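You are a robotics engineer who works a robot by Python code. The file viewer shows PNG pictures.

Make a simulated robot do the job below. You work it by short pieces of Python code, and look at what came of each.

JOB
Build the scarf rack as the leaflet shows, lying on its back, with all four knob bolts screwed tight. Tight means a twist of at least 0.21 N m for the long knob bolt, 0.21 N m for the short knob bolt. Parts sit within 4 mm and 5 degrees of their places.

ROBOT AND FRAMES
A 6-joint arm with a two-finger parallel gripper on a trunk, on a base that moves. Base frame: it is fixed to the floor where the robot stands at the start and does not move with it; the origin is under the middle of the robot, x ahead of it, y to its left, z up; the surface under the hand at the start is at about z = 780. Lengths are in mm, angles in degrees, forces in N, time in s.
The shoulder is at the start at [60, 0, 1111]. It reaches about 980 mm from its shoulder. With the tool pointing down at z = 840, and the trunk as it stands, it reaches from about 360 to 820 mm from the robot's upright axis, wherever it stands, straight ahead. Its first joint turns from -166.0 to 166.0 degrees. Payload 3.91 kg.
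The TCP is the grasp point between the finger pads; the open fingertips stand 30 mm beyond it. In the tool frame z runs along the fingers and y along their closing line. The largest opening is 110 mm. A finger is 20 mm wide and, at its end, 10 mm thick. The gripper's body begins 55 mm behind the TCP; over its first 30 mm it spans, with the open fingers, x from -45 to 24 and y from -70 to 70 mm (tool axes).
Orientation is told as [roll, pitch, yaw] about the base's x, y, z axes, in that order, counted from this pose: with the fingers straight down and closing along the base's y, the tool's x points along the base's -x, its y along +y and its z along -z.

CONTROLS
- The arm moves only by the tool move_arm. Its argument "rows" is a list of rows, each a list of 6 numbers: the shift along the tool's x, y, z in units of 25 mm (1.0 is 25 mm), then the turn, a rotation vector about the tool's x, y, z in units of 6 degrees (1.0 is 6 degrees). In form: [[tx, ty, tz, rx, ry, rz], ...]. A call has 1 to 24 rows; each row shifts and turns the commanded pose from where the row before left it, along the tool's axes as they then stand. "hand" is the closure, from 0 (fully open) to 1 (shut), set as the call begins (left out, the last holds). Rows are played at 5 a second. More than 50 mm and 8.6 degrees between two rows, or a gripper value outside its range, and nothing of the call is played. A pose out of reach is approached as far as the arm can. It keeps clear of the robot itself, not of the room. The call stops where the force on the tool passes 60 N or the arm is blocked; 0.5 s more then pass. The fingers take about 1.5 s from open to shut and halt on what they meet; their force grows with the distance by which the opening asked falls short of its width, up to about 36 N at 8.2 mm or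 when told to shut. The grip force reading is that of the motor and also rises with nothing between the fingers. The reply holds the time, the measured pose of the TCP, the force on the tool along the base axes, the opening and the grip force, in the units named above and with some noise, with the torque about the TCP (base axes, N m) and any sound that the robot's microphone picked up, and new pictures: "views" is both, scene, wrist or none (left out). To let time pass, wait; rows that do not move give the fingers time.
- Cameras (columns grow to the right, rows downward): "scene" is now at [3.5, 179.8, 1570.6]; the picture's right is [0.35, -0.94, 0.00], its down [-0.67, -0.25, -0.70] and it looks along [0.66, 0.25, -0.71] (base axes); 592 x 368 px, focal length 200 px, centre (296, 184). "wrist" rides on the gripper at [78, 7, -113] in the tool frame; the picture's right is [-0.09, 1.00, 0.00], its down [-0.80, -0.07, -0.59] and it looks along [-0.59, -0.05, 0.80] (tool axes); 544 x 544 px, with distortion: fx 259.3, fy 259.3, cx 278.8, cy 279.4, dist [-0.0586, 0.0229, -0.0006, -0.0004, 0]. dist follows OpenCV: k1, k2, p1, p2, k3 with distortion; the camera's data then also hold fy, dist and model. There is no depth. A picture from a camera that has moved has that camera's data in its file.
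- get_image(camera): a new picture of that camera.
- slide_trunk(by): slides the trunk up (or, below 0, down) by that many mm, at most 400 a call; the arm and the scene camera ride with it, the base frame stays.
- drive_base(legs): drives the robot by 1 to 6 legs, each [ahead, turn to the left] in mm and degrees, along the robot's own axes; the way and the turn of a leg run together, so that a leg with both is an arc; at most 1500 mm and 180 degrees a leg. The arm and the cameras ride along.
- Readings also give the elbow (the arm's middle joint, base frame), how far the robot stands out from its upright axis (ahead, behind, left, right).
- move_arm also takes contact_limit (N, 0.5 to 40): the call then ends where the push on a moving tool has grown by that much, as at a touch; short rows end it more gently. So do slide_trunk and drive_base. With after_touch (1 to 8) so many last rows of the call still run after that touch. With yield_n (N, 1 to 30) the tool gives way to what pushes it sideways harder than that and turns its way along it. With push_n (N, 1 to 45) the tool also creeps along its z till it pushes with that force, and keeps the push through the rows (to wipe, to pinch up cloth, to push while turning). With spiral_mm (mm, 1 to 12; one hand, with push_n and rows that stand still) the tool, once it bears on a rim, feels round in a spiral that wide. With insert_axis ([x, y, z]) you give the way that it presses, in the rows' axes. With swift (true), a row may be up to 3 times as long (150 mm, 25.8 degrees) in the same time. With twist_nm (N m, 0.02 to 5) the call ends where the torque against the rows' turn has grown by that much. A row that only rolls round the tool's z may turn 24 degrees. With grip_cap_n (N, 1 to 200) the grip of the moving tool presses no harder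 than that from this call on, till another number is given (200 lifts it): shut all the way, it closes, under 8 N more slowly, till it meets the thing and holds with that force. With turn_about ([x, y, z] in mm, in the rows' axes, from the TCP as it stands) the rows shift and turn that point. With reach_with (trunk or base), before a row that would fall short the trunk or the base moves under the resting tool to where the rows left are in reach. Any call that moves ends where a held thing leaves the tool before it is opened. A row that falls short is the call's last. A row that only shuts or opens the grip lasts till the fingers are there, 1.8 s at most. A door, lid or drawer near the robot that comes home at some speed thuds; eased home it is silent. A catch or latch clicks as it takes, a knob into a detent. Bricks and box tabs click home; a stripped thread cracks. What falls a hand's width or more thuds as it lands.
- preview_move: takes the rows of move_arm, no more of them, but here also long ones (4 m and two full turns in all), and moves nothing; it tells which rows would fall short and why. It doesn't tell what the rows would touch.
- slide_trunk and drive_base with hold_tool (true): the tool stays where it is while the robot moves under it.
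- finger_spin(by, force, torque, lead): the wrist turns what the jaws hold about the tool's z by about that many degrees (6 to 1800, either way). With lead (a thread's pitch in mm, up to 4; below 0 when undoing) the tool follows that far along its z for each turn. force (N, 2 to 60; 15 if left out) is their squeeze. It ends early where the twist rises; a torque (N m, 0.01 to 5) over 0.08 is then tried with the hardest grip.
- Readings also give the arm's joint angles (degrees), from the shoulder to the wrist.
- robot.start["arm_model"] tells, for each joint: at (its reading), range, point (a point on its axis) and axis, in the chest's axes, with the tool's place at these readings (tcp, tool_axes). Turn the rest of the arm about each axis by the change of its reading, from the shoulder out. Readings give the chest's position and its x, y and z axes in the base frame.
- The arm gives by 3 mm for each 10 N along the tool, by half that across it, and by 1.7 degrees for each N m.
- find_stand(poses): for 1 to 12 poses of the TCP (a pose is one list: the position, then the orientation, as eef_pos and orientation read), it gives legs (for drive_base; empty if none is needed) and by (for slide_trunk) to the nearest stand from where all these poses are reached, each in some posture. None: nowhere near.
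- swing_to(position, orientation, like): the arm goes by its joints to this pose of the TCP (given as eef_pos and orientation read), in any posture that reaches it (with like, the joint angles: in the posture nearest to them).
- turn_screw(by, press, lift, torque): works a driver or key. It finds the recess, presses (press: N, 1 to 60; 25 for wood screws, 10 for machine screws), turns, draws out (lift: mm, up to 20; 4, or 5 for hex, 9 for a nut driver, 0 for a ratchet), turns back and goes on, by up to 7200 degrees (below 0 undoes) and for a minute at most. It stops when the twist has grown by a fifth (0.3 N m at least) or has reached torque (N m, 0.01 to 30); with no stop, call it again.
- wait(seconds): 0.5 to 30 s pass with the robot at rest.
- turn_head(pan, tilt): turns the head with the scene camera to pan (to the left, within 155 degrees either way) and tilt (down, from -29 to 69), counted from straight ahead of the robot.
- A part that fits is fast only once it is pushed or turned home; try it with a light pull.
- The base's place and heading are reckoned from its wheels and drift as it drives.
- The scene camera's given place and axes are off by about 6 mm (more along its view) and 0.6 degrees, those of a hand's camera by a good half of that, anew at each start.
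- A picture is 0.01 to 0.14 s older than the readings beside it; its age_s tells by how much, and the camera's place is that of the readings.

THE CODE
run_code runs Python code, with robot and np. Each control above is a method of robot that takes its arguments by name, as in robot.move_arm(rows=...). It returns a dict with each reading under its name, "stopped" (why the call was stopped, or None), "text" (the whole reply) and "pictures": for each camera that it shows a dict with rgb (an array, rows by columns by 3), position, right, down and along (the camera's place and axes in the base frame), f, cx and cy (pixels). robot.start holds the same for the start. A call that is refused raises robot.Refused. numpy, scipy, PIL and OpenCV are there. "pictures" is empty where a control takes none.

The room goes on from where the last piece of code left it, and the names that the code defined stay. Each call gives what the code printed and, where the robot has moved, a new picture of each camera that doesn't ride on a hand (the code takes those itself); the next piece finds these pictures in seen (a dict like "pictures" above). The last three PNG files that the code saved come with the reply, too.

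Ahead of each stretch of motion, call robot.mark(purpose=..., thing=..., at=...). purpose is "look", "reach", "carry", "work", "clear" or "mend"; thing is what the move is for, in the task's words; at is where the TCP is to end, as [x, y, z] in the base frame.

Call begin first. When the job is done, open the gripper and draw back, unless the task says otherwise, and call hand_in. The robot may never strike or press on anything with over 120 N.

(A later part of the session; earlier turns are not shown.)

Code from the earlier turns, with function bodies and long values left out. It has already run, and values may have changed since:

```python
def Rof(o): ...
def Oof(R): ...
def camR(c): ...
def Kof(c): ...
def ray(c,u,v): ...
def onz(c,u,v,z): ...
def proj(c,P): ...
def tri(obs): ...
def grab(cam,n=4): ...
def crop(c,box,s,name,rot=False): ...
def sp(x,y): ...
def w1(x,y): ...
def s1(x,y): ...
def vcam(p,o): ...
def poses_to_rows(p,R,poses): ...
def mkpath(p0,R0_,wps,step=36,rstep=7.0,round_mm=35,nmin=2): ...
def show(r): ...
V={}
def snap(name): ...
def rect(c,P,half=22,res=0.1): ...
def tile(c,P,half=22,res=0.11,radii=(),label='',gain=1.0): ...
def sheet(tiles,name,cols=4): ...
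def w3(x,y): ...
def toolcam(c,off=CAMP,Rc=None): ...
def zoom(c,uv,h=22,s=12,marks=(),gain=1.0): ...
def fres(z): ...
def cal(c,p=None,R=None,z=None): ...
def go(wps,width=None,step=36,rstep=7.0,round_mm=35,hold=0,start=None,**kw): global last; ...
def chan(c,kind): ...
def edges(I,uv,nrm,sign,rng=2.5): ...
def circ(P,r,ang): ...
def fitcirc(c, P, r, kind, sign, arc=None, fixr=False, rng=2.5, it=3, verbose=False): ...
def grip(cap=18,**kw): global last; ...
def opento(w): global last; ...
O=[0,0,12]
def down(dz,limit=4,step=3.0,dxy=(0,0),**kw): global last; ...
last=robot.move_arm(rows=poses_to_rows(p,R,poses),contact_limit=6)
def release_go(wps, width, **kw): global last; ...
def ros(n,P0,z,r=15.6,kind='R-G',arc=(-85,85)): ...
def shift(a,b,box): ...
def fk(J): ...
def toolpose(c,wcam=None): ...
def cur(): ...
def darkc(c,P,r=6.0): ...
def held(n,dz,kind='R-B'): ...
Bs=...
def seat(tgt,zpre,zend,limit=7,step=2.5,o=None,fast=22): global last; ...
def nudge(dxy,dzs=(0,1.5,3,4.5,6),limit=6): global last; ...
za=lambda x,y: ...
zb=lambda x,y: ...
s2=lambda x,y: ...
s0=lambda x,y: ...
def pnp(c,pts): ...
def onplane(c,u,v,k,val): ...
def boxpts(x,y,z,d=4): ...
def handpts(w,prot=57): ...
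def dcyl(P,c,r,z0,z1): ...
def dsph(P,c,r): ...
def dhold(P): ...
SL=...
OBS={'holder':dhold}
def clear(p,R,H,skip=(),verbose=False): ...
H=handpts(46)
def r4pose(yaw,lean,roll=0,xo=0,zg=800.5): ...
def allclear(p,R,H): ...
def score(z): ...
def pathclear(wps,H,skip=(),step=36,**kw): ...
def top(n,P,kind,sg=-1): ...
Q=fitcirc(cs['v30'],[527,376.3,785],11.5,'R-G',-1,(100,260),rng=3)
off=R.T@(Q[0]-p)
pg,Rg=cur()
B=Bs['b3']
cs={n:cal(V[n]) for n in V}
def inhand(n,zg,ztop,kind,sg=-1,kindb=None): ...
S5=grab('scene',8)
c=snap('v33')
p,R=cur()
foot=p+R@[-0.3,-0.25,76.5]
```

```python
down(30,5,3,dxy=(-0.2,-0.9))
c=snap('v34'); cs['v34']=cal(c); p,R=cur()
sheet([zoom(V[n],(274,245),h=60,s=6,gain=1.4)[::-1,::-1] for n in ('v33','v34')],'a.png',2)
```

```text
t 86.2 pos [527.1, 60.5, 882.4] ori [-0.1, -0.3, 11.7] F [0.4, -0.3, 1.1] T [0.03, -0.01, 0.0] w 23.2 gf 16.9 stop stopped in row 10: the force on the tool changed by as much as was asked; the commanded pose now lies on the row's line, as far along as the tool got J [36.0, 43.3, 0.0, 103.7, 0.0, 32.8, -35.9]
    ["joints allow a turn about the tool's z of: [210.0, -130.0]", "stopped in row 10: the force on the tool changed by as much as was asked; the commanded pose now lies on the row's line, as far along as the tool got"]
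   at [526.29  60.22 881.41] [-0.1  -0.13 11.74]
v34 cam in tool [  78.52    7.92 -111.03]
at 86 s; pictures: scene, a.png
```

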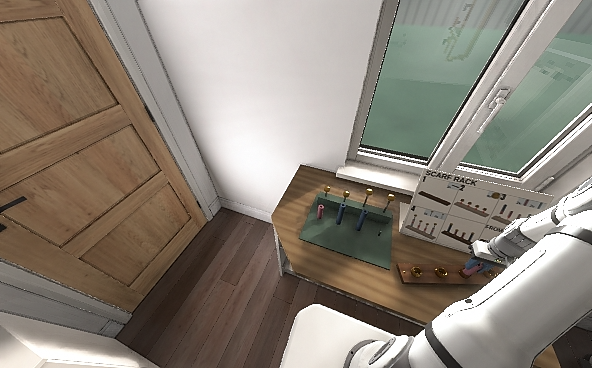

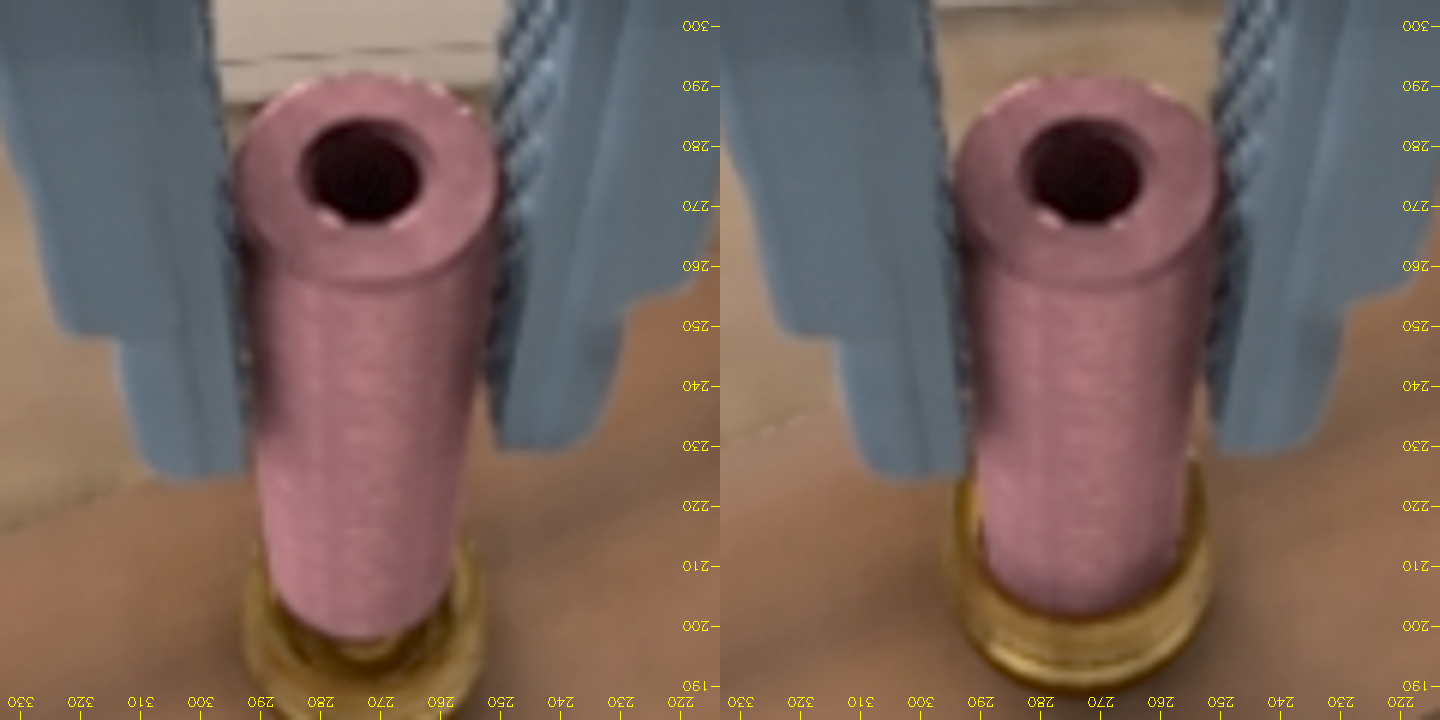

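```python
p,R=cur(); SEAT={'b3':p.copy()}
del OBS['p2']
robot.mark(purpose='clear',thing='short sleeve',at=[float(p[0]),float(p[1]),945])
release_go([([p[0],p[1],945],O)],46,step=28)
c=snap('v35'); crop(c,(0,0,544,330),3,'a.png',True)
P=SL['p1']; robot.mark(purpose='reach',thing='short sleeve',at=[float(P[0]),float(P[1]),862])
wps=[([505,150,975],O),([465,600,975],O),([P[0],P[1],930],O)]
pc=pathclear(wps,H,step=42); print(pc); assert min(pc)>18
go(wps,step=42)
c=snap('v36'); crop(c,(0,0,544,330),3,'b.png',True)
cs={n:cal(V[n]) for n in V}
print(top('v36',SL['p1'],'R-G'),fitcirc(cs['v36'],[*P[:2],785],11.5,'R-G',-1,(100,260),rng=3))
print(darkc(cs['v35'],[526.3,60,885],8))
```

```text
t 88.0 pos [525.7, 58.8, 946.2] ori [0.4, 0.0, 12.2] F [0.0, -0.5, -0.2] T [0.03, -0.03, -0.01] w 46.2 gf 0.1 stop None J [36.2, 36.7, 0.0, 103.3, 0.4, 40.2, -36.9]
    ["joints allow a turn about the tool's z of: [210.0, -130.0]"]
   at [525.14  59.07 945.51] [ 0.37  0.08 12.27] err [-1.15 -1.15  0.51]
v35 cam in tool [  79.03    8.15 -112.75]
[257.0, 228.0, 201.0, 172.0, 147.0, 129.0, 109.0, 73.0, 45.0, 38.0, 36.0, 35.0, 35.0, 26.0, 34.0, 35.0]
t 91.6 pos [477.1, 647.3, 926.9] ori [-0.3, 0.2, 11.9] F [-0.1, 0.9, 0.2] T [0.02, 0.01, -0.01] w 46.2 gf 0.1 stop None J [-28.2, 42.3, 0.0, 95.4, -0.3, 42.6, 28.4]
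    ["joints allow a turn about the tool's z of: [140.0, -200.0]"]
   at [476.16 647.05 927.72] [-0.32  0.2  11.88] err [ 0.86  1.75 -2.28]
v36 cam in tool [  79.59    7.2  -113.76]
(array([473.01, 640.81, 867.  ]), np.float64(11.58), np.float64(0.03)) (array([473.51, 640.69, 785.  ]), np.float64(11.264022707039736), np.float64(0.09715399917027709), np.float64(1.0))
[526.87  59.39 885.  ]
at 92 s; pictures: scene, a.png, b.png
```

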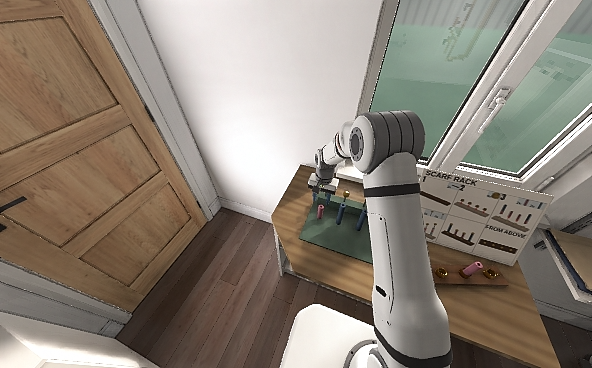

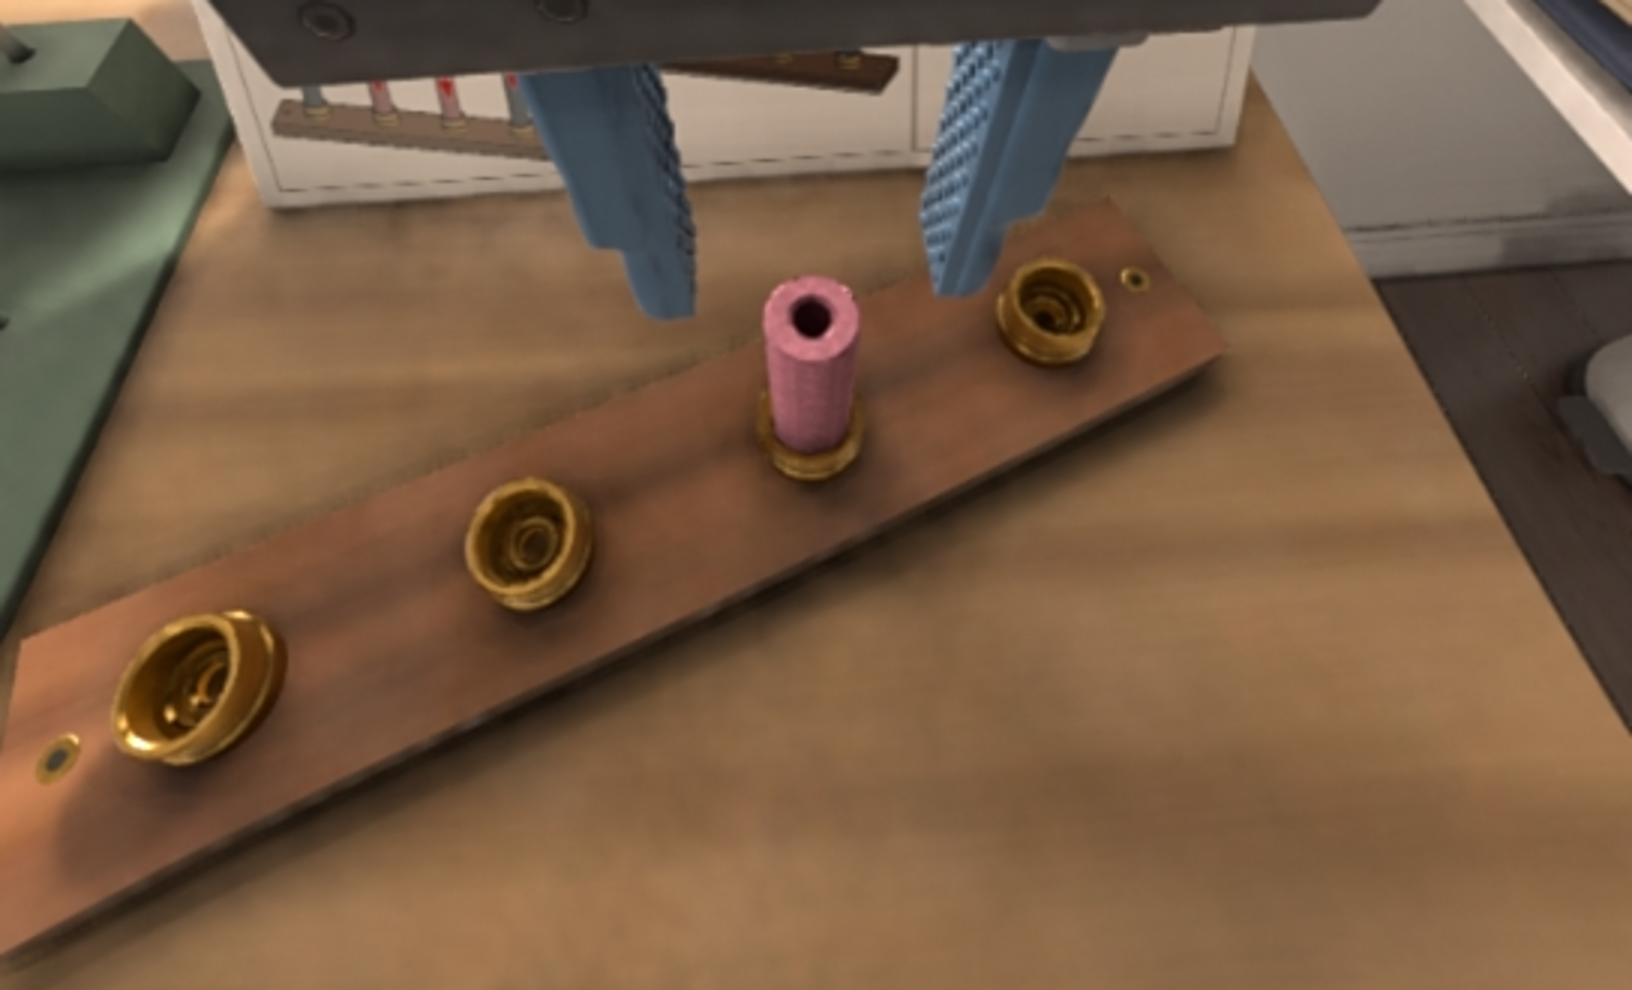

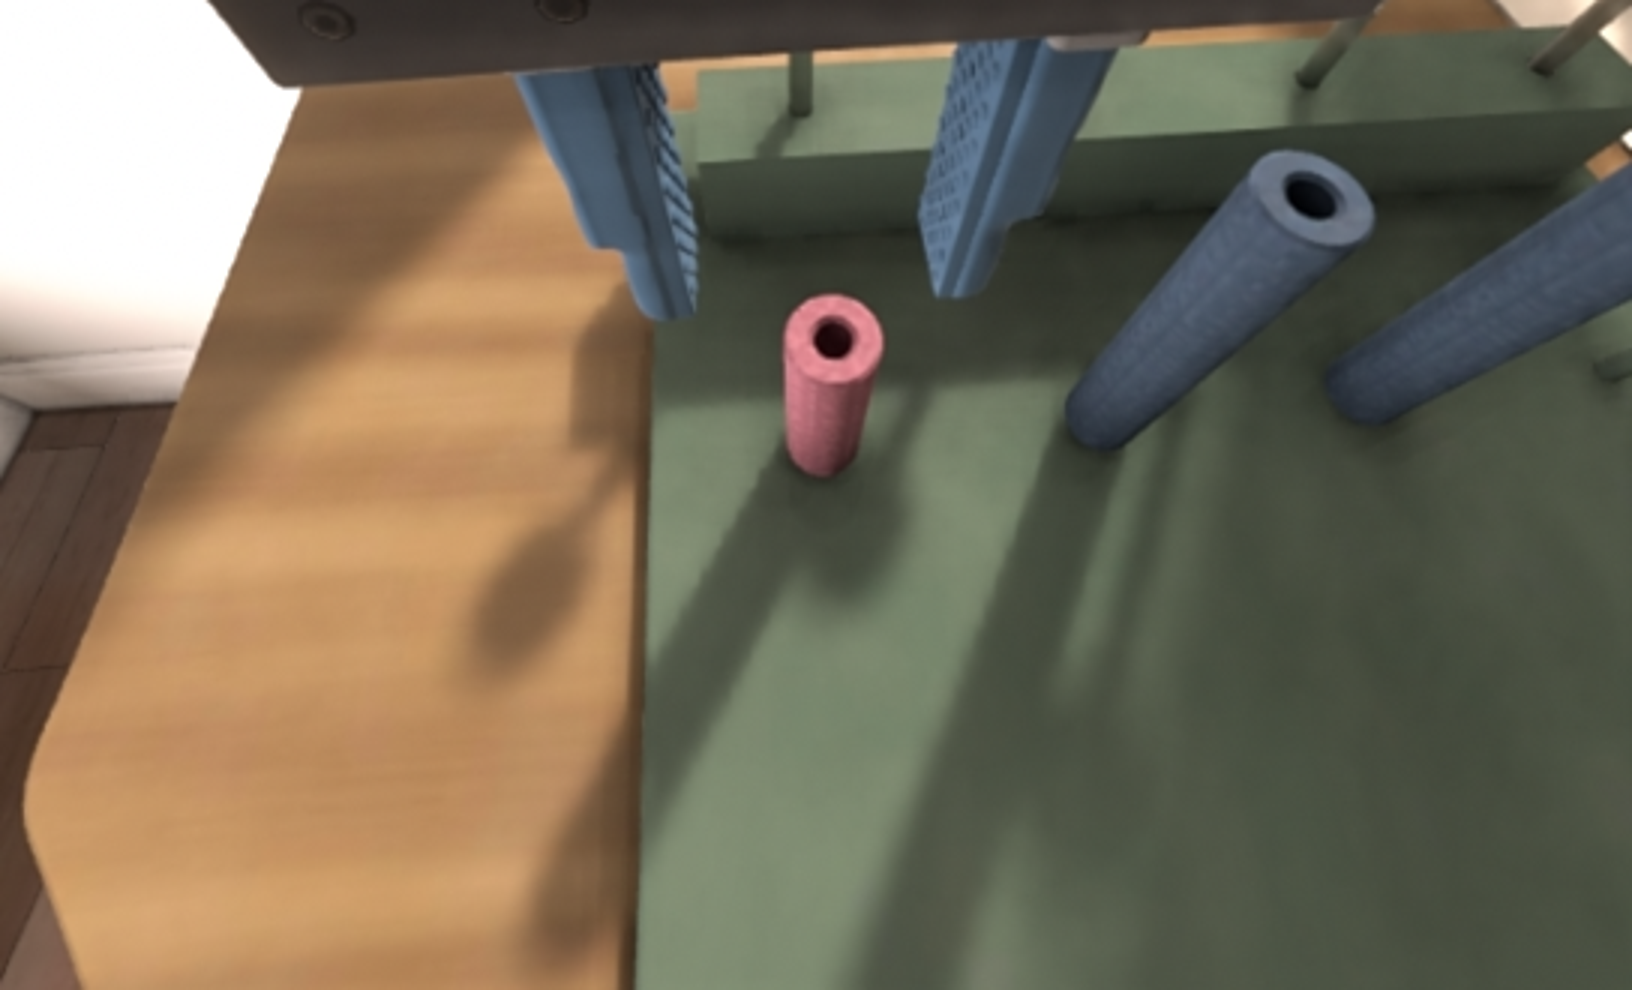

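```python
def grasp_sleeve(nm,xy,zt,ztop,kind,tag):
    global pg
    go([([xy[0],xy[1],zt],O)],step=20)
    c=snap(tag+'a'); cs[tag+'a']=cal(c); p,R=cur()
    Q=fitcirc(cs[tag+'a'],[xy[0],xy[1],785],11.5,kind,-1,(100,260),rng=3); off=R.T@(Q[0]-p); print('base in tool',off,Q)
    assert abs(off[1])<2.0 and abs(off[0])<4
    grip(18); c=snap(tag+'b'); cs[tag+'b']=cal(c); pg,Rg=cur(); print('zg',pg)
    assert 18<last['grip_width']<26
def withpart(w,z0,z1,r):
    Hh=handpts(w); a=np.radians(np.arange(0,360,20)); Hh['part']=np.array([[r*np.cos(t),r*np.sin(t),z] for t in a for z in np.linspace(z0,z1,25)]); return Hh
grasp_sleeve('p1',(473.2,640.9),862,867,'R-G','v37')
del OBS['p1']
B=Bs['b2']; robot.mark(purpose='carry',thing='short sleeve',at=[float(B[0]),float(B[1]),882])
wps=[([pg[0],pg[1],935],O),([432,585,962],O),([450,400,965],O),([B[0],B[1],962],O)]
pc=pathclear(wps,withpart(24,0,77,11.5),step=36,round_mm=25); print(pc); assert min(pc)>18
go(wps,step=36,round_mm=25)
c=snap('v38'); cs['v38']=cal(c); crop(c,(0,0,544,330),3,'b.png',True)
print(inhand('v37b',pg[2],867,'R-G')); print(inhand('v38',pg[2],867,'B',-1,'B'))
sheet([tile(cs['v38'],[*Bs[b][:2],821.5],24,0.1,(15.6,12.7),b,1.4) for b in ('b1','b2','b4')],'a.png',3)
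```

```text
t 93.1 pos [473.9, 640.3, 862.5] ori [0.4, 0.0, 12.0] F [-0.7, 0.1, 0.0] T [0.0, 0.0, 0.01] w 46.2 gf 0.0 stop None J [-27.6, 48.2, 0.0, 97.0, 0.5, 34.6, 27.2]
    ["joints allow a turn about the tool's z of: [140.0, -200.0]"]
   at [473.34 639.95 862.19] [ 0.36 -0.05 11.87] err [ 0.14 -0.95  0.19]
v37a cam in tool [  79.42    8.06 -112.35]
base in tool [-1.27  0.65 77.2 ] (array([474.41, 641.33, 785.  ]), np.float64(11.593051792576963), np.float64(0.09363536447752455), np.float64(1.0))
t 94.7 pos [474.3, 640.6, 862.7] ori [0.3, 0.1, 11.9] F [-0.3, -0.3, 1.0] T [0.01, 0.04, 0.02] w 23.0 gf 17.4 stop None J [-27.6, 48.3, 0.0, 96.8, 0.5, 34.8, 27.2]
    ['mean force: [0.01, -0.17, 0.15]', "joints allow a turn about the tool's z of: [140.0, -200.0]"]
v37b cam in tool [  79.49    7.9  -112.22]
zg [473.73 640.3  862.19]
[28.0, 45.0, 40.0, 33.0, 38.0, 36.0, 49.0, 45.0, 49.0, 64.0, 87.0, 115.0, 141.0, 150.0, 165.0, 186.0, 210.0, 221.0]
t 98.8 pos [480.4, 136.0, 962.5] ori [-0.1, -0.2, 11.8] F [-0.1, 1.1, -0.3] T [-0.02, -0.01, 0.02] w 23.0 gf 17.0 stop None J [29.8, 27.8, 0.0, 116.7, 0.1, 35.2, -29.9]
    ["joints allow a turn about the tool's z of: [200.0, -140.0]"]
   at [481.   135.67 962.8 ] [-0.07 -0.24 11.93] err [ 1.   -0.63  0.8 ]
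v38 cam in tool [  77.09    6.9  -113.18]
(array([ 0.32,  0.28, -4.81]), np.float64(0.07), array([-0.77, -0.24, 77.19]), np.float64(0.08))
(array([-0.33, -0.05, -4.81]), np.float64(0.29), array([-1.08, -0.11, 77.19]), np.float64(0.34))
at 99 s; pictures: scene, b.png, a.png
```

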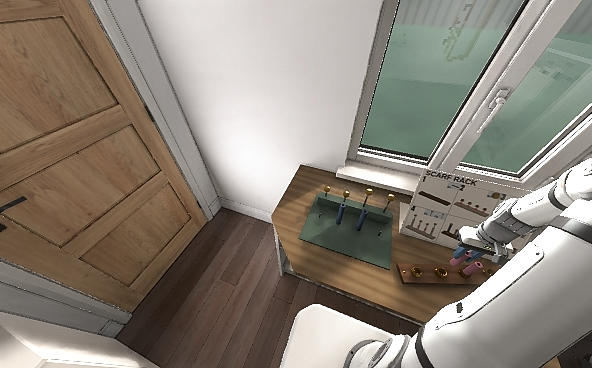

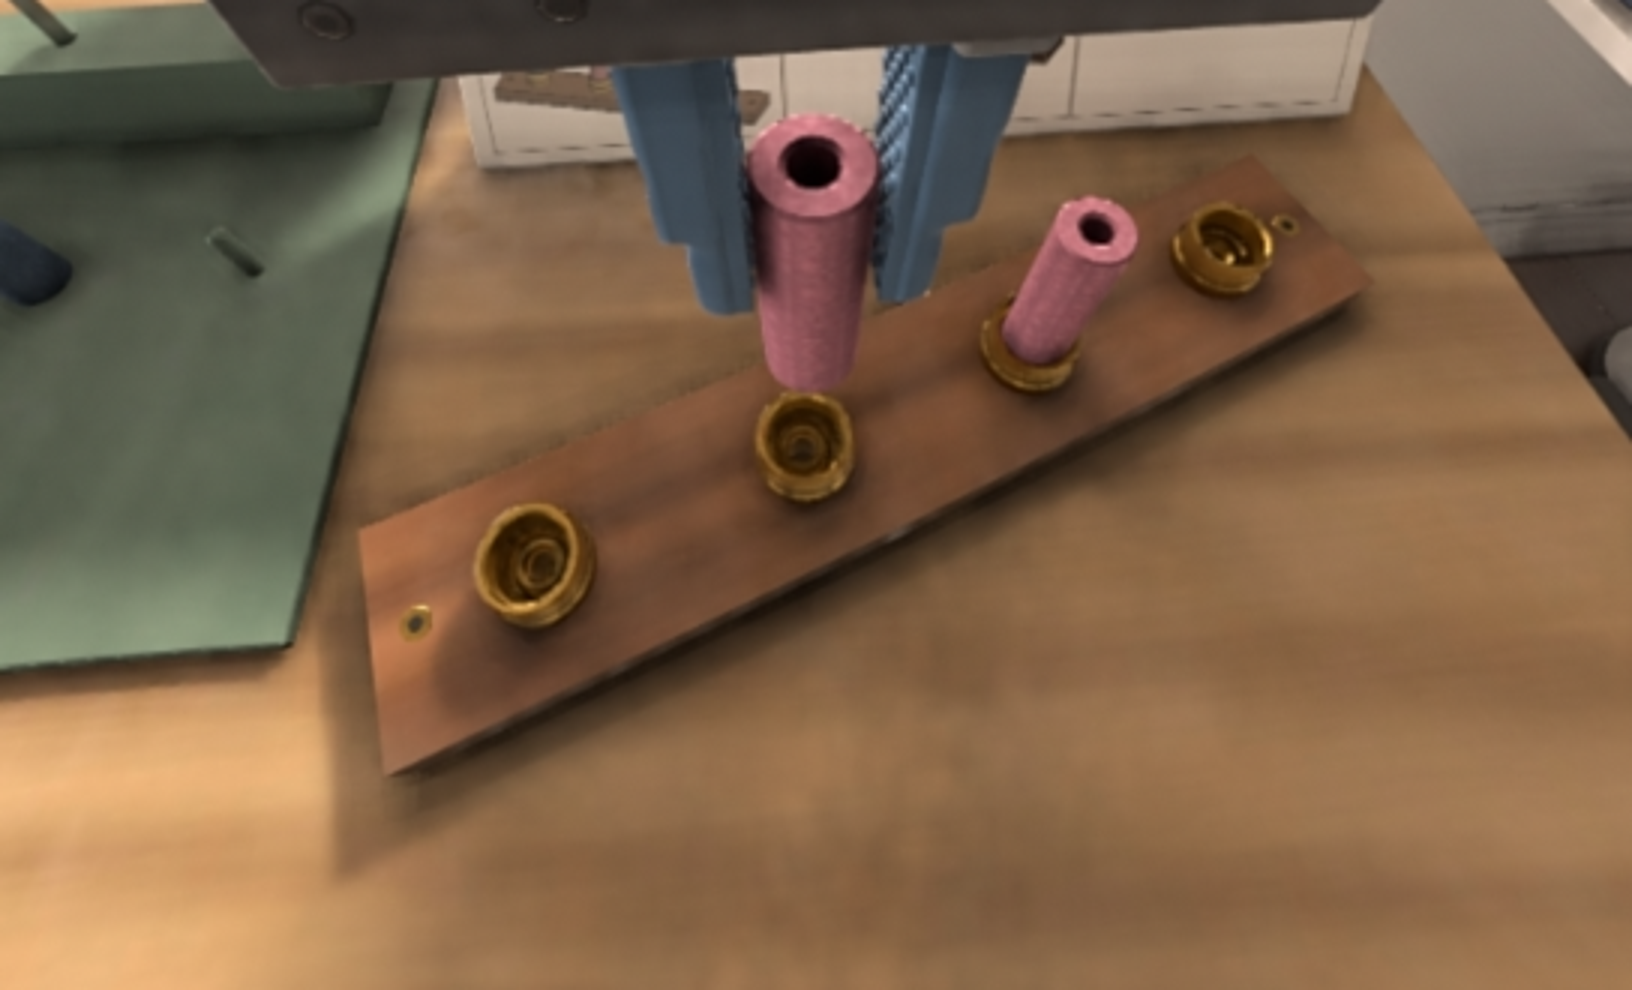

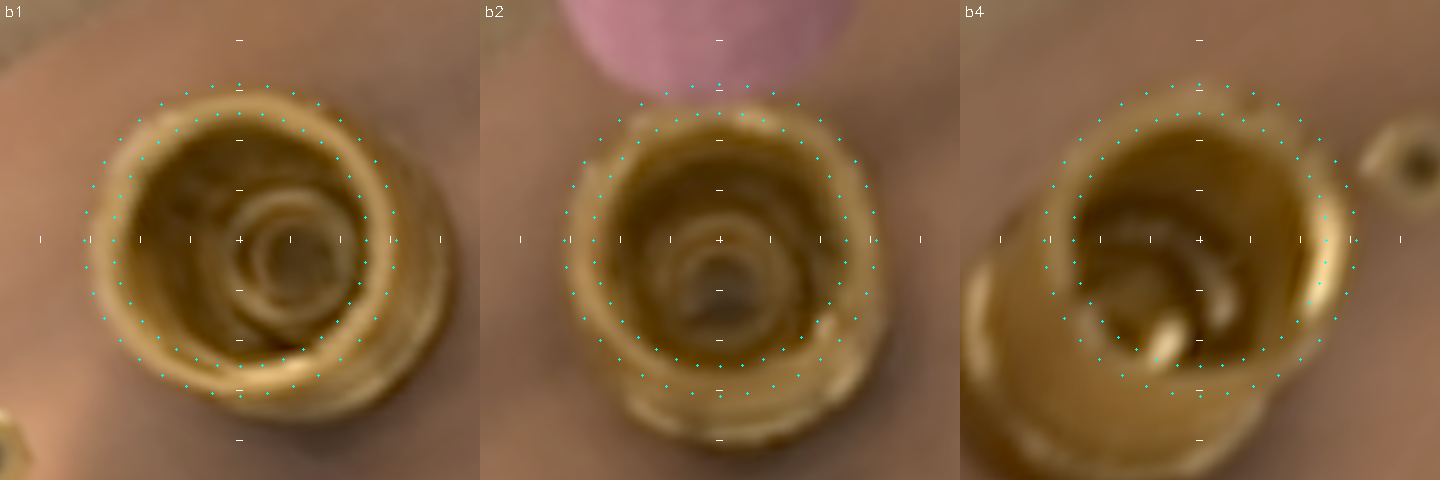

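```python
def over_cup(xy,foot_t,tag,zfoot=830):
    R=Rof(O); t=np.array([xy[0],xy[1],zfoot])-R@foot_t
    go([(t,O)],step=22)
    c=snap(tag); cs[tag]=cal(c); p,R=cur(); foot=p+R@foot_t; print('foot',foot)
    sheet([tile(cs[tag],[*foot[:2],821.5],24,0.08,(15.6,12.7),'rim',1.4),tile(cs[tag],foot,24,0.08,(11.5,),'foot',1.4)],'a.png',2)
over_cup((479.5,136.2),np.array([-0.9,-0.15,77.2]),'v39')
```

```text
t 100.1 pos [479.0, 135.8, 906.7] ori [-0.1, -0.2, 11.8] F [0.4, -0.2, 0.6] T [-0.01, 0.01, 0.0] w 23.0 gf 16.9 stop None J [29.8, 34.0, 0.0, 117.9, 0.1, 27.9, -29.9]
    ["joints allow a turn about the tool's z of: [200.0, -140.0]"]
   at [478.14 136.27 907.69] [-0.05 -0.16 11.91] err [-0.45  0.11  0.49]
v39 cam in tool [  78.96    8.21 -114.49]
foot [479.28 136.28 830.49]
at 100 s; pictures: scene, a.png
```

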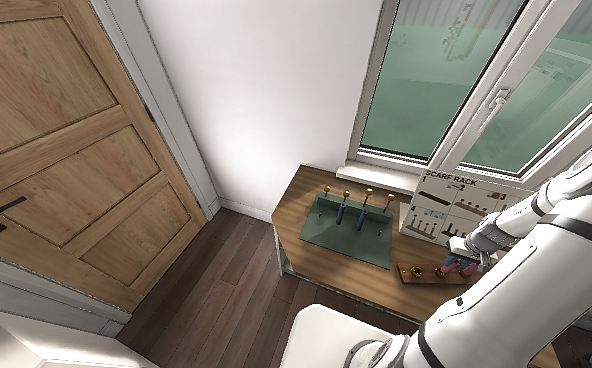

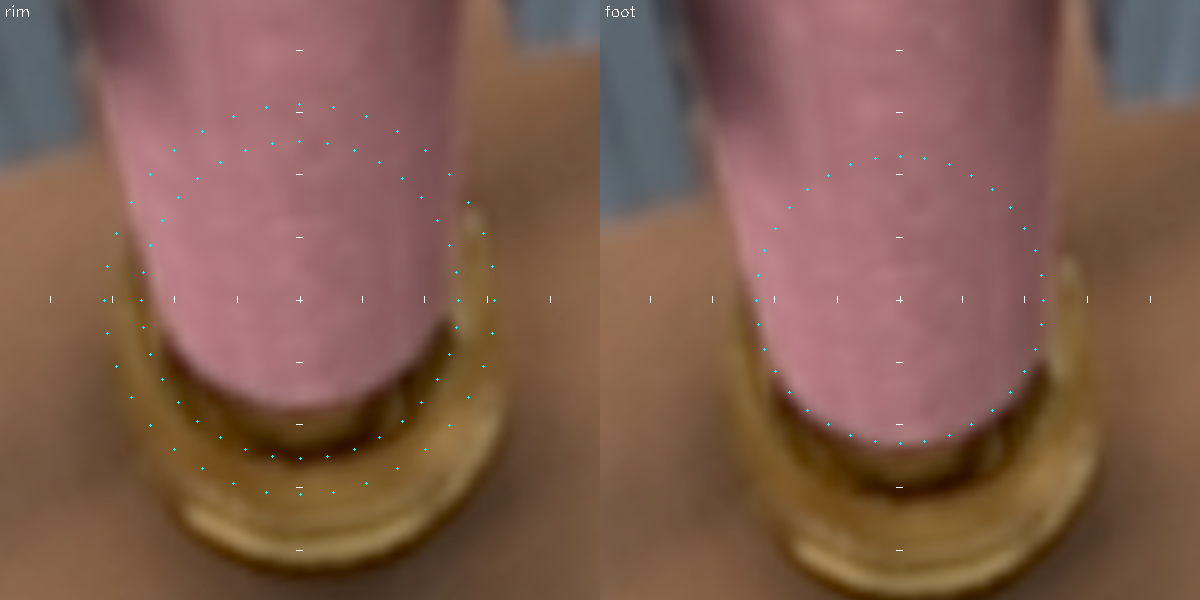

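```python
down(31,5,3,dxy=(0.0,-0.3))
c=snap('v40'); p,R=cur(); print('rise over grasp',p[2]-pg[2])
sheet([zoom(V[n],(274,245),h=60,s=5,gain=1.4)[::-1,::-1] for n in ('v39','v40')],'c.png',2)
assert 17.5<p[2]-pg[2]<21.7
SEAT['b2']=p.copy()
for b in ('b2','b3'): OBS[b]=(lambda P,k=Bs[b]:dcyl(P,k,11.7,800,887))
robot.mark(purpose='clear',thing='short sleeve',at=[float(p[0]),float(p[1]),945])
release_go([([p[0],p[1],945],O)],46,step=28)
c=snap('v41'); crop(c,(0,0,544,330),3,'a.png',True)
P=SL['s2']; robot.mark(purpose='reach',thing='long sleeve',at=[float(P[0]),float(P[1]),905])
wps=[([487,220,980],O),([P[0],P[1],978],O)]
pc=pathclear(wps,H,step=42); print(pc); assert min(pc)>18
go(wps,step=42)
c=snap('v42'); crop(c,(0,0,544,330),3,'b.png',True)
cs={n:cal(V[n]) for n in V}
print(top('v42',[511,467,913],'B-G'),fitcirc(cs['v42'],[*P[:2],785],11.5,'B-G',-1,(100,260),rng=3))
```

```text
t 102.8 pos [480.6, 136.9, 883.0] ori [-0.3, 0.0, 12.3] F [1.0, 0.5, 1.3] T [-0.01, -0.05, -0.02] w 23.0 gf 16.9 stop stopped in row 11: the force on the tool changed by as much as was asked; the commanded pose now lies on the row's line, as far along as the tool got J [29.6, 37.3, 0.0, 117.4, -0.3, 25.1, -29.6]
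    ["joints allow a turn about the tool's z of: [200.0, -140.0]", "stopped in row 11: the force on the tool changed by as much as was asked; the commanded pose now lies on the row's line, as far along as the tool got"]
   at [480.25 136.6  883.2 ] [-0.16 -0.07 12.18]
v40 cam in tool [  78.86    6.67 -113.74]
rise over grasp 21.01080759540855
t 104.7 pos [479.3, 136.3, 943.0] ori [0.2, 0.1, 12.2] F [-0.3, -0.8, 0.0] T [0.03, 0.0, -0.01] w 46.3 gf 0.1 stop None J [29.9, 29.9, 0.0, 117.3, 0.3, 33.0, -30.4]
    ["joints allow a turn about the tool's z of: [200.0, -140.0]"]
   at [478.37 135.85 943.3 ] [ 0.28  0.12 12.17] err [-1.88 -0.74 -1.7 ]
v41 cam in tool [  79.38    6.57 -113.34]
[33.0, 48.0, 70.0, 99.0, 124.0, 93.0, 60.0, 39.0, 38.0, 39.0]
t 107.2 pos [513.0, 465.5, 980.0] ori [-0.4, 0.0, 11.7] F [-0.5, 0.3, 0.4] T [0.0, 0.01, 0.01] w 46.3 gf 0.0 stop None J [-9.7, 30.8, 0.0, 107.4, -0.6, 41.8, 10.3]
    ["joints allow a turn about the tool's z of: [160.0, -180.0]"]
   at [513.35 465.83 979.46] [-0.38  0.04 11.73] err [ 2.05 -0.87  1.46]
v42 cam in tool [  77.7     8.16 -111.86]
(array([511.09, 464.56, 913.  ]), np.float64(11.72), np.float64(0.15)) (array([509.67, 464.15, 785.  ]), np.float64(11.384925276276897), np.float64(0.17578179776734926), np.float64(1.0))
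at 107 s; pictures: scene, c.png, a.png, b.png
```

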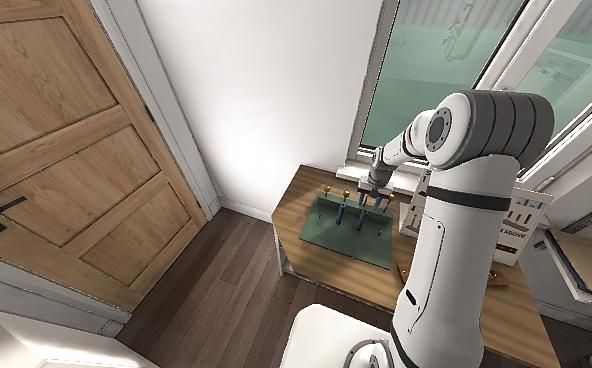

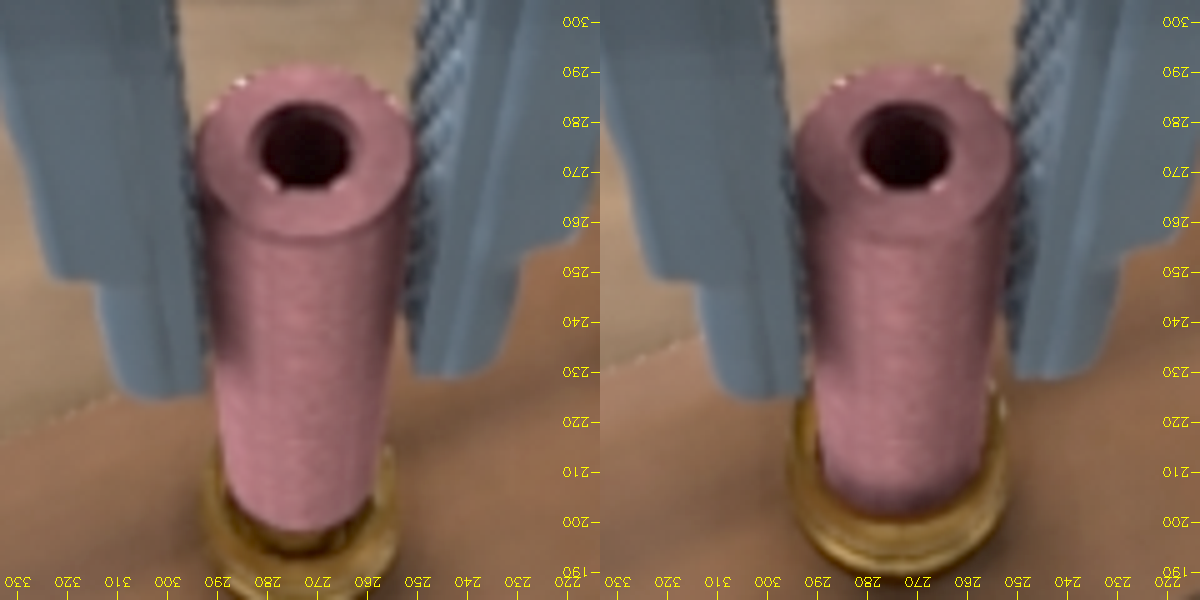

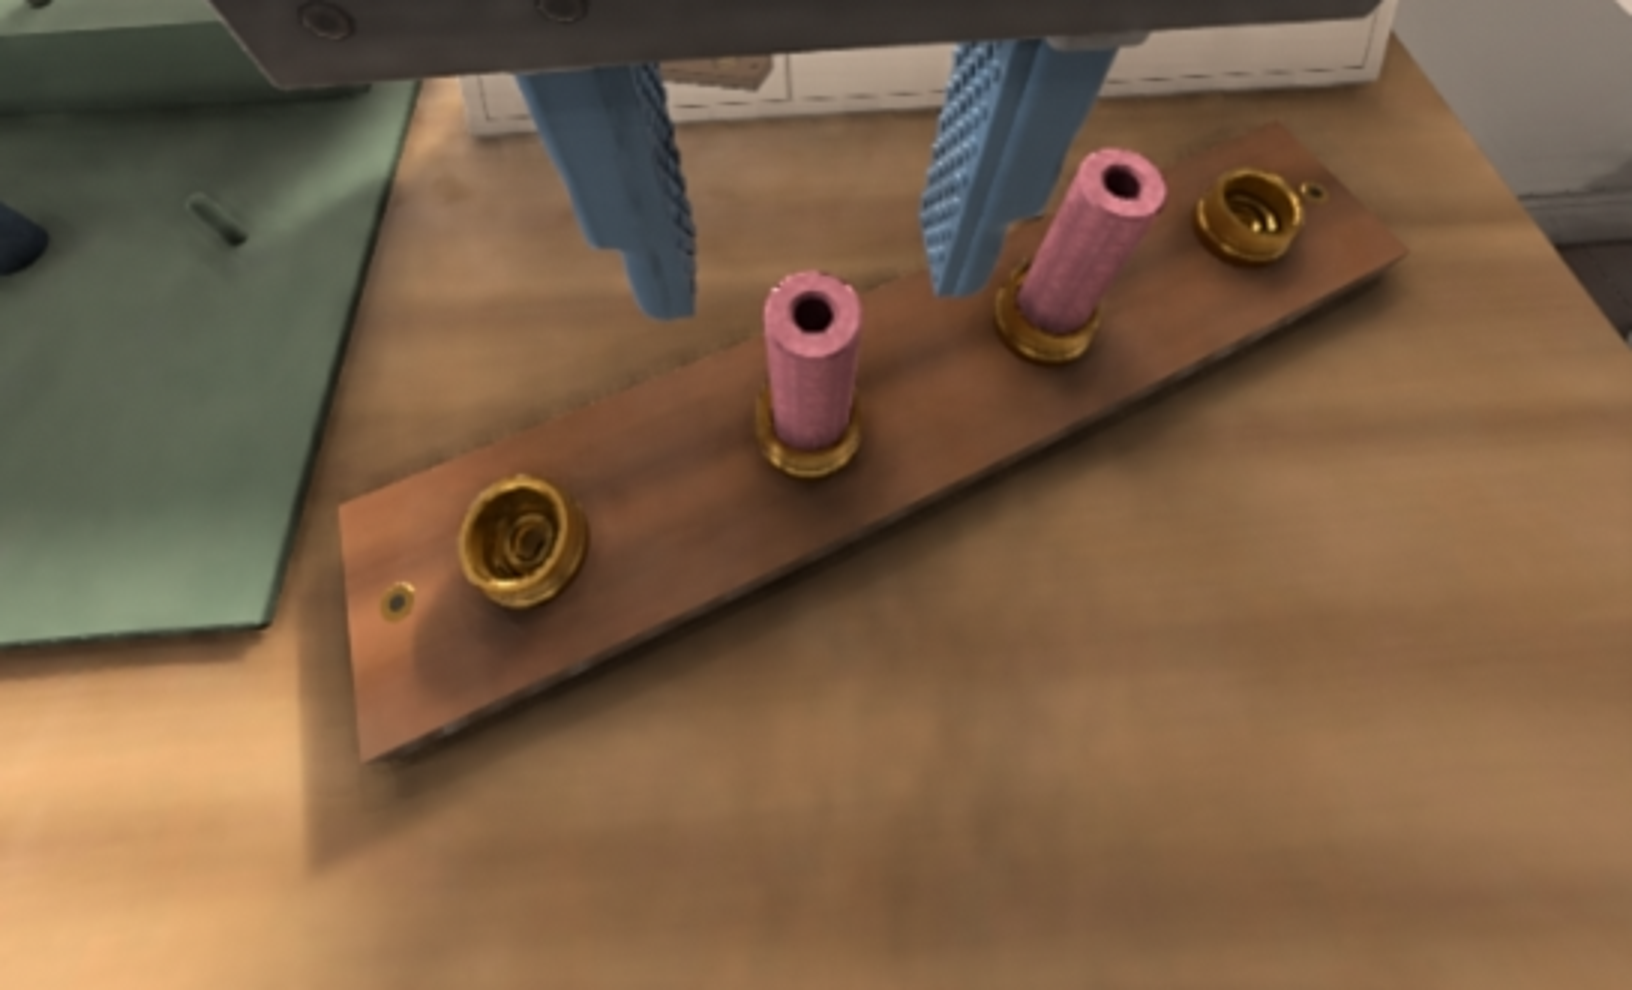

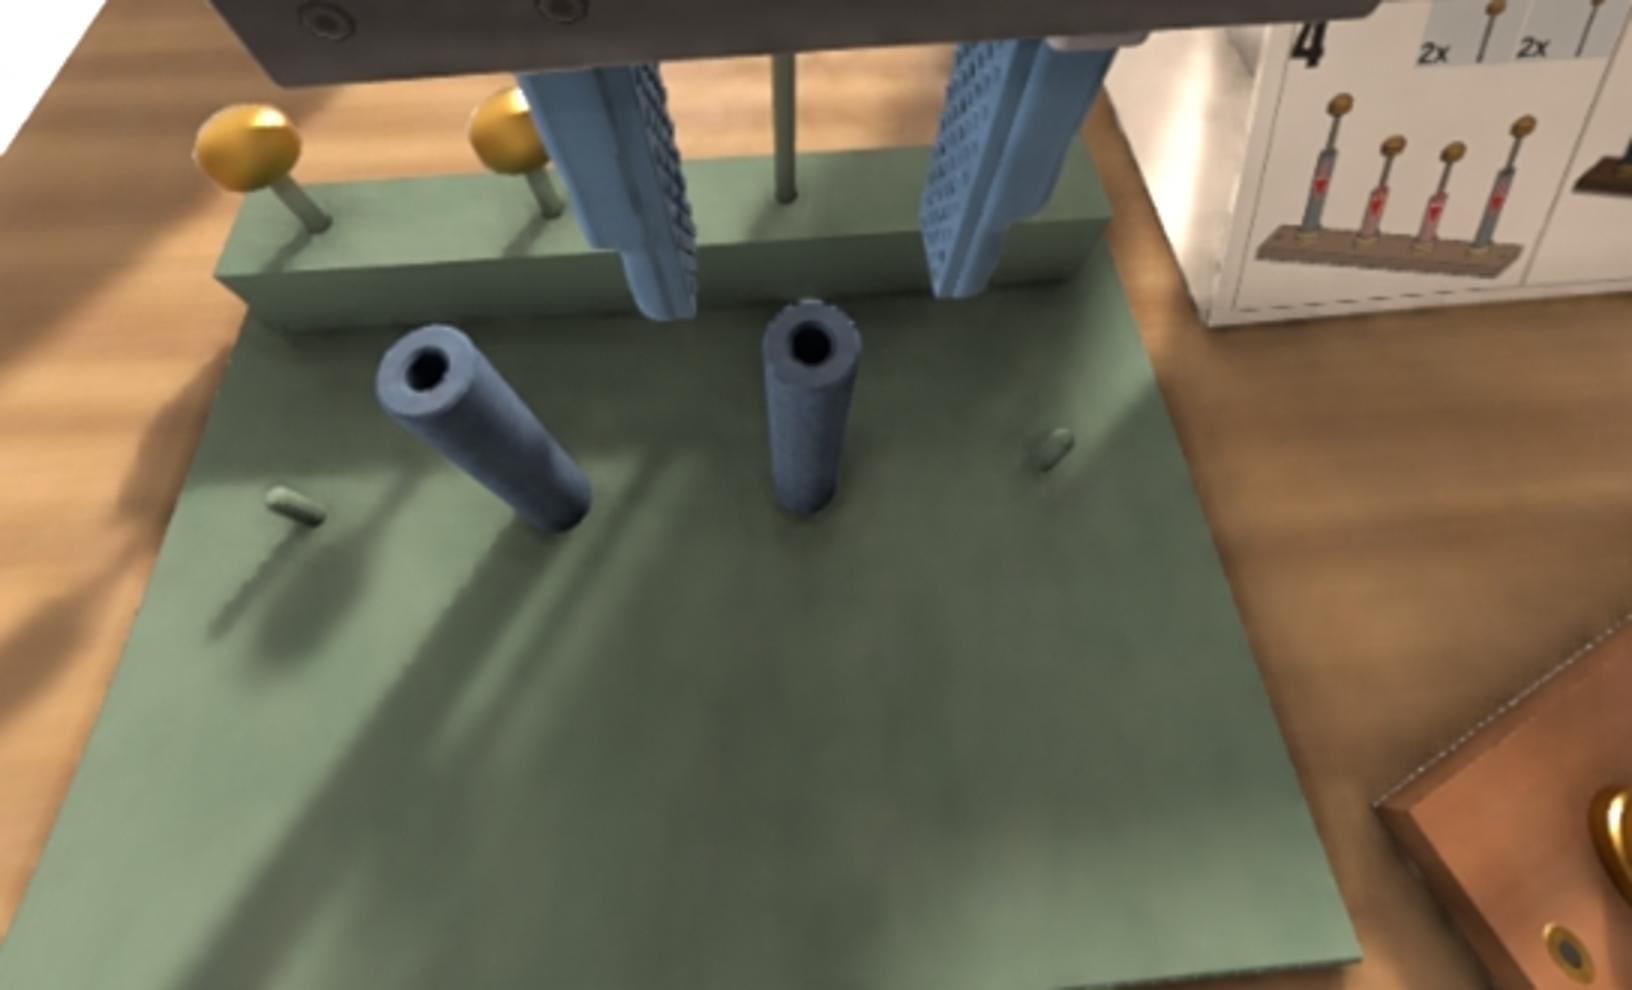

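```python
grasp_sleeve('s2',(510.0,464.6),908,915.5,'B-G','v43')
del OBS['s2']
B=Bs['b4']; robot.mark(purpose='carry',thing='long sleeve',at=[float(B[0]),float(B[1]),928])
wps=[([pg[0],pg[1],1000],O),([530,330,1022],O),([572,70,1022],O),([B[0],B[1],1008],O)]
pc=pathclear(wps,withpart(24,0,123,11.5),step=36,round_mm=25); print(pc); assert min(pc)>18
go(wps,step=36,round_mm=25)
c=snap('v44'); cs['v44']=cal(c); crop(c,(0,0,544,330),3,'b.png',True)
print(inhand('v43b',pg[2],915.5,'B-G')); print(inhand('v44',pg[2],915.5,'B-R',-1,'B-R'))
sheet([tile(cs['v44'],[*Bs['b4'][:2],821.5],24,0.08,(15.6,12.7),'b4',1.4)]+[zoom(V[n],(274,238),h=60,s=5,gain=1.4)[::-1,::-1] for n in ('v43b','v44')],'a.png',3)
```

```text
t 108.6 pos [510.9, 466.1, 906.1] ori [0.2, 0.2, 12.3] F [-0.4, 0.7, 0.7] T [0.0, 0.0, -0.02] w 46.3 gf 0.1 stop None J [-9.7, 38.2, 0.0, 109.0, 0.3, 32.9, 9.1]
    ["joints allow a turn about the tool's z of: [160.0, -180.0]"]
   at [510.07 466.36 906.29] [ 0.17  0.24 12.18] err [ 0.07  1.76 -1.71]
v43a cam in tool [  79.21    8.37 -113.3 ]
base in tool [ -0.88  -2.51 121.28] (array([510.89, 464.34, 785.  ]), np.float64(11.951840332065622), np.float64(0.1729170744979135), np.float64(1.0))
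Traceback (most recent call last):
  File "code55", line 2, in <module>
    grasp_sleeve('s2',(510.0,464.6),908,915.5,'B-G','v43')
    ~~~~~~~~~~~~^^^^^^^^^^^^^^^^^^^^^^^^^^^^^^^^^^^^^^^^^^
  File "code52", line 7, in grasp_sleeve
    assert abs(off[1])<2.0 and abs(off[0])<4
           ^^^^^^^^^^^^^^^^^^^^^^^^^^^^^^^^^
AssertionError
at 109 s; pictures: scene
```

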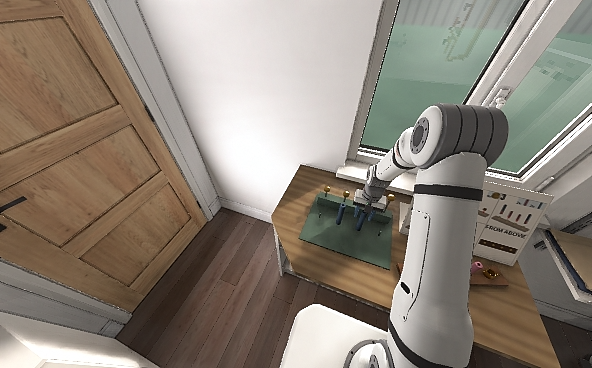

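```python
def grip_shift(dx,dy,cap=18):
    global last
    last=robot.move_arm(rows=[[dx/25,dy/25,0,0,0,0]]+[[0]*6]*6,hand=1.0,grip_cap_n=cap); show(last)
grip_shift(0,-1.9)
c=snap('v43b'); cs['v43b']=cal(c); pg,Rg=cur(); print('zg',pg)
assert 18<last['grip_width']<26 and last['gripper_force']>12
del OBS['s2']
B=Bs['b4']; robot.mark(purpose='carry',thing='long sleeve',at=[float(B[0]),float(B[1]),927])
wps=[([pg[0],pg[1],1000],O),([530,330,1022],O),([572,70,1022],O),([B[0],B[1],1008],O)]
pc=pathclear(wps,withpart(24,0,123,11.5),step=36,round_mm=25); print(pc); assert min(pc)>18
go(wps,step=36,round_mm=25)
c=snap('v44'); cs['v44']=cal(c); crop(c,(0,0,544,330),3,'b.png',True)
print(inhand('v43b',pg[2],915.5,'B-G')); print(inhand('v44',pg[2],915.5,'B-R',-1,'B-R'))
sheet([tile(cs['v44'],[*Bs['b4'][:2],821.5],24,0.08,(15.6,12.7),'b4',1.4)]+[zoom(V[n],(274,238),h=60,s=5,gain=1.4)[::-1,::-1] for n in ('v43b','v44')],'a.png',3)
```

```text
t 110.1 pos [511.2, 464.6, 906.9] ori [0.1, 0.3, 12.3] F [-0.7, -0.6, 1.0] T [-0.06, 0.02, -0.01] w 22.9 gf 16.3 stop None J [-9.5, 38.2, 0.0, 109.0, 0.3, 33.0, 9.0]
    ['mean force: [-0.23, 0.0, -0.03]', "joints allow a turn about the tool's z of: [160.0, -180.0]"]
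v43b cam in tool [  80.01    7.28 -113.97]
zg [510.28 464.47 906.9 ]
[48.0, 60.0, 67.0, 72.0, 76.0, 73.0, 81.0, 98.0, 119.0, 97.0, 74.0, 61.0, 60.0, 36.0, 25.0, 32.0, 54.0, 66.0]
t 114.3 pos [571.9, -18.0, 1005.7] ori [0.3, 0.0, 11.9] F [0.8, 1.0, -0.1] T [0.0, -0.03, -0.01] w 22.8 gf 16.3 stop None J [41.0, 40.2, 0.0, 84.7, 0.2, 55.2, -41.2]
    ["joints allow a turn about the tool's z of: [210.0, -130.0]"]
   at [ 571.62  -18.7  1006.13] [ 0.18 -0.01 11.97] err [-0.78 -1.4  -1.87]
v44 cam in tool [  79.2     5.94 -113.17]
(array([-0.53,  0.21, -8.6 ]), np.float64(0.16), array([ -0.56,  -0.38, 121.9 ]), np.float64(0.2))
(array([-0.75,  0.29, -8.6 ]), np.float64(0.08), array([ -0.45,  -0.59, 121.9 ]), np.float64(0.1))
at 114 s; pictures: scene, b.png, a.png
```

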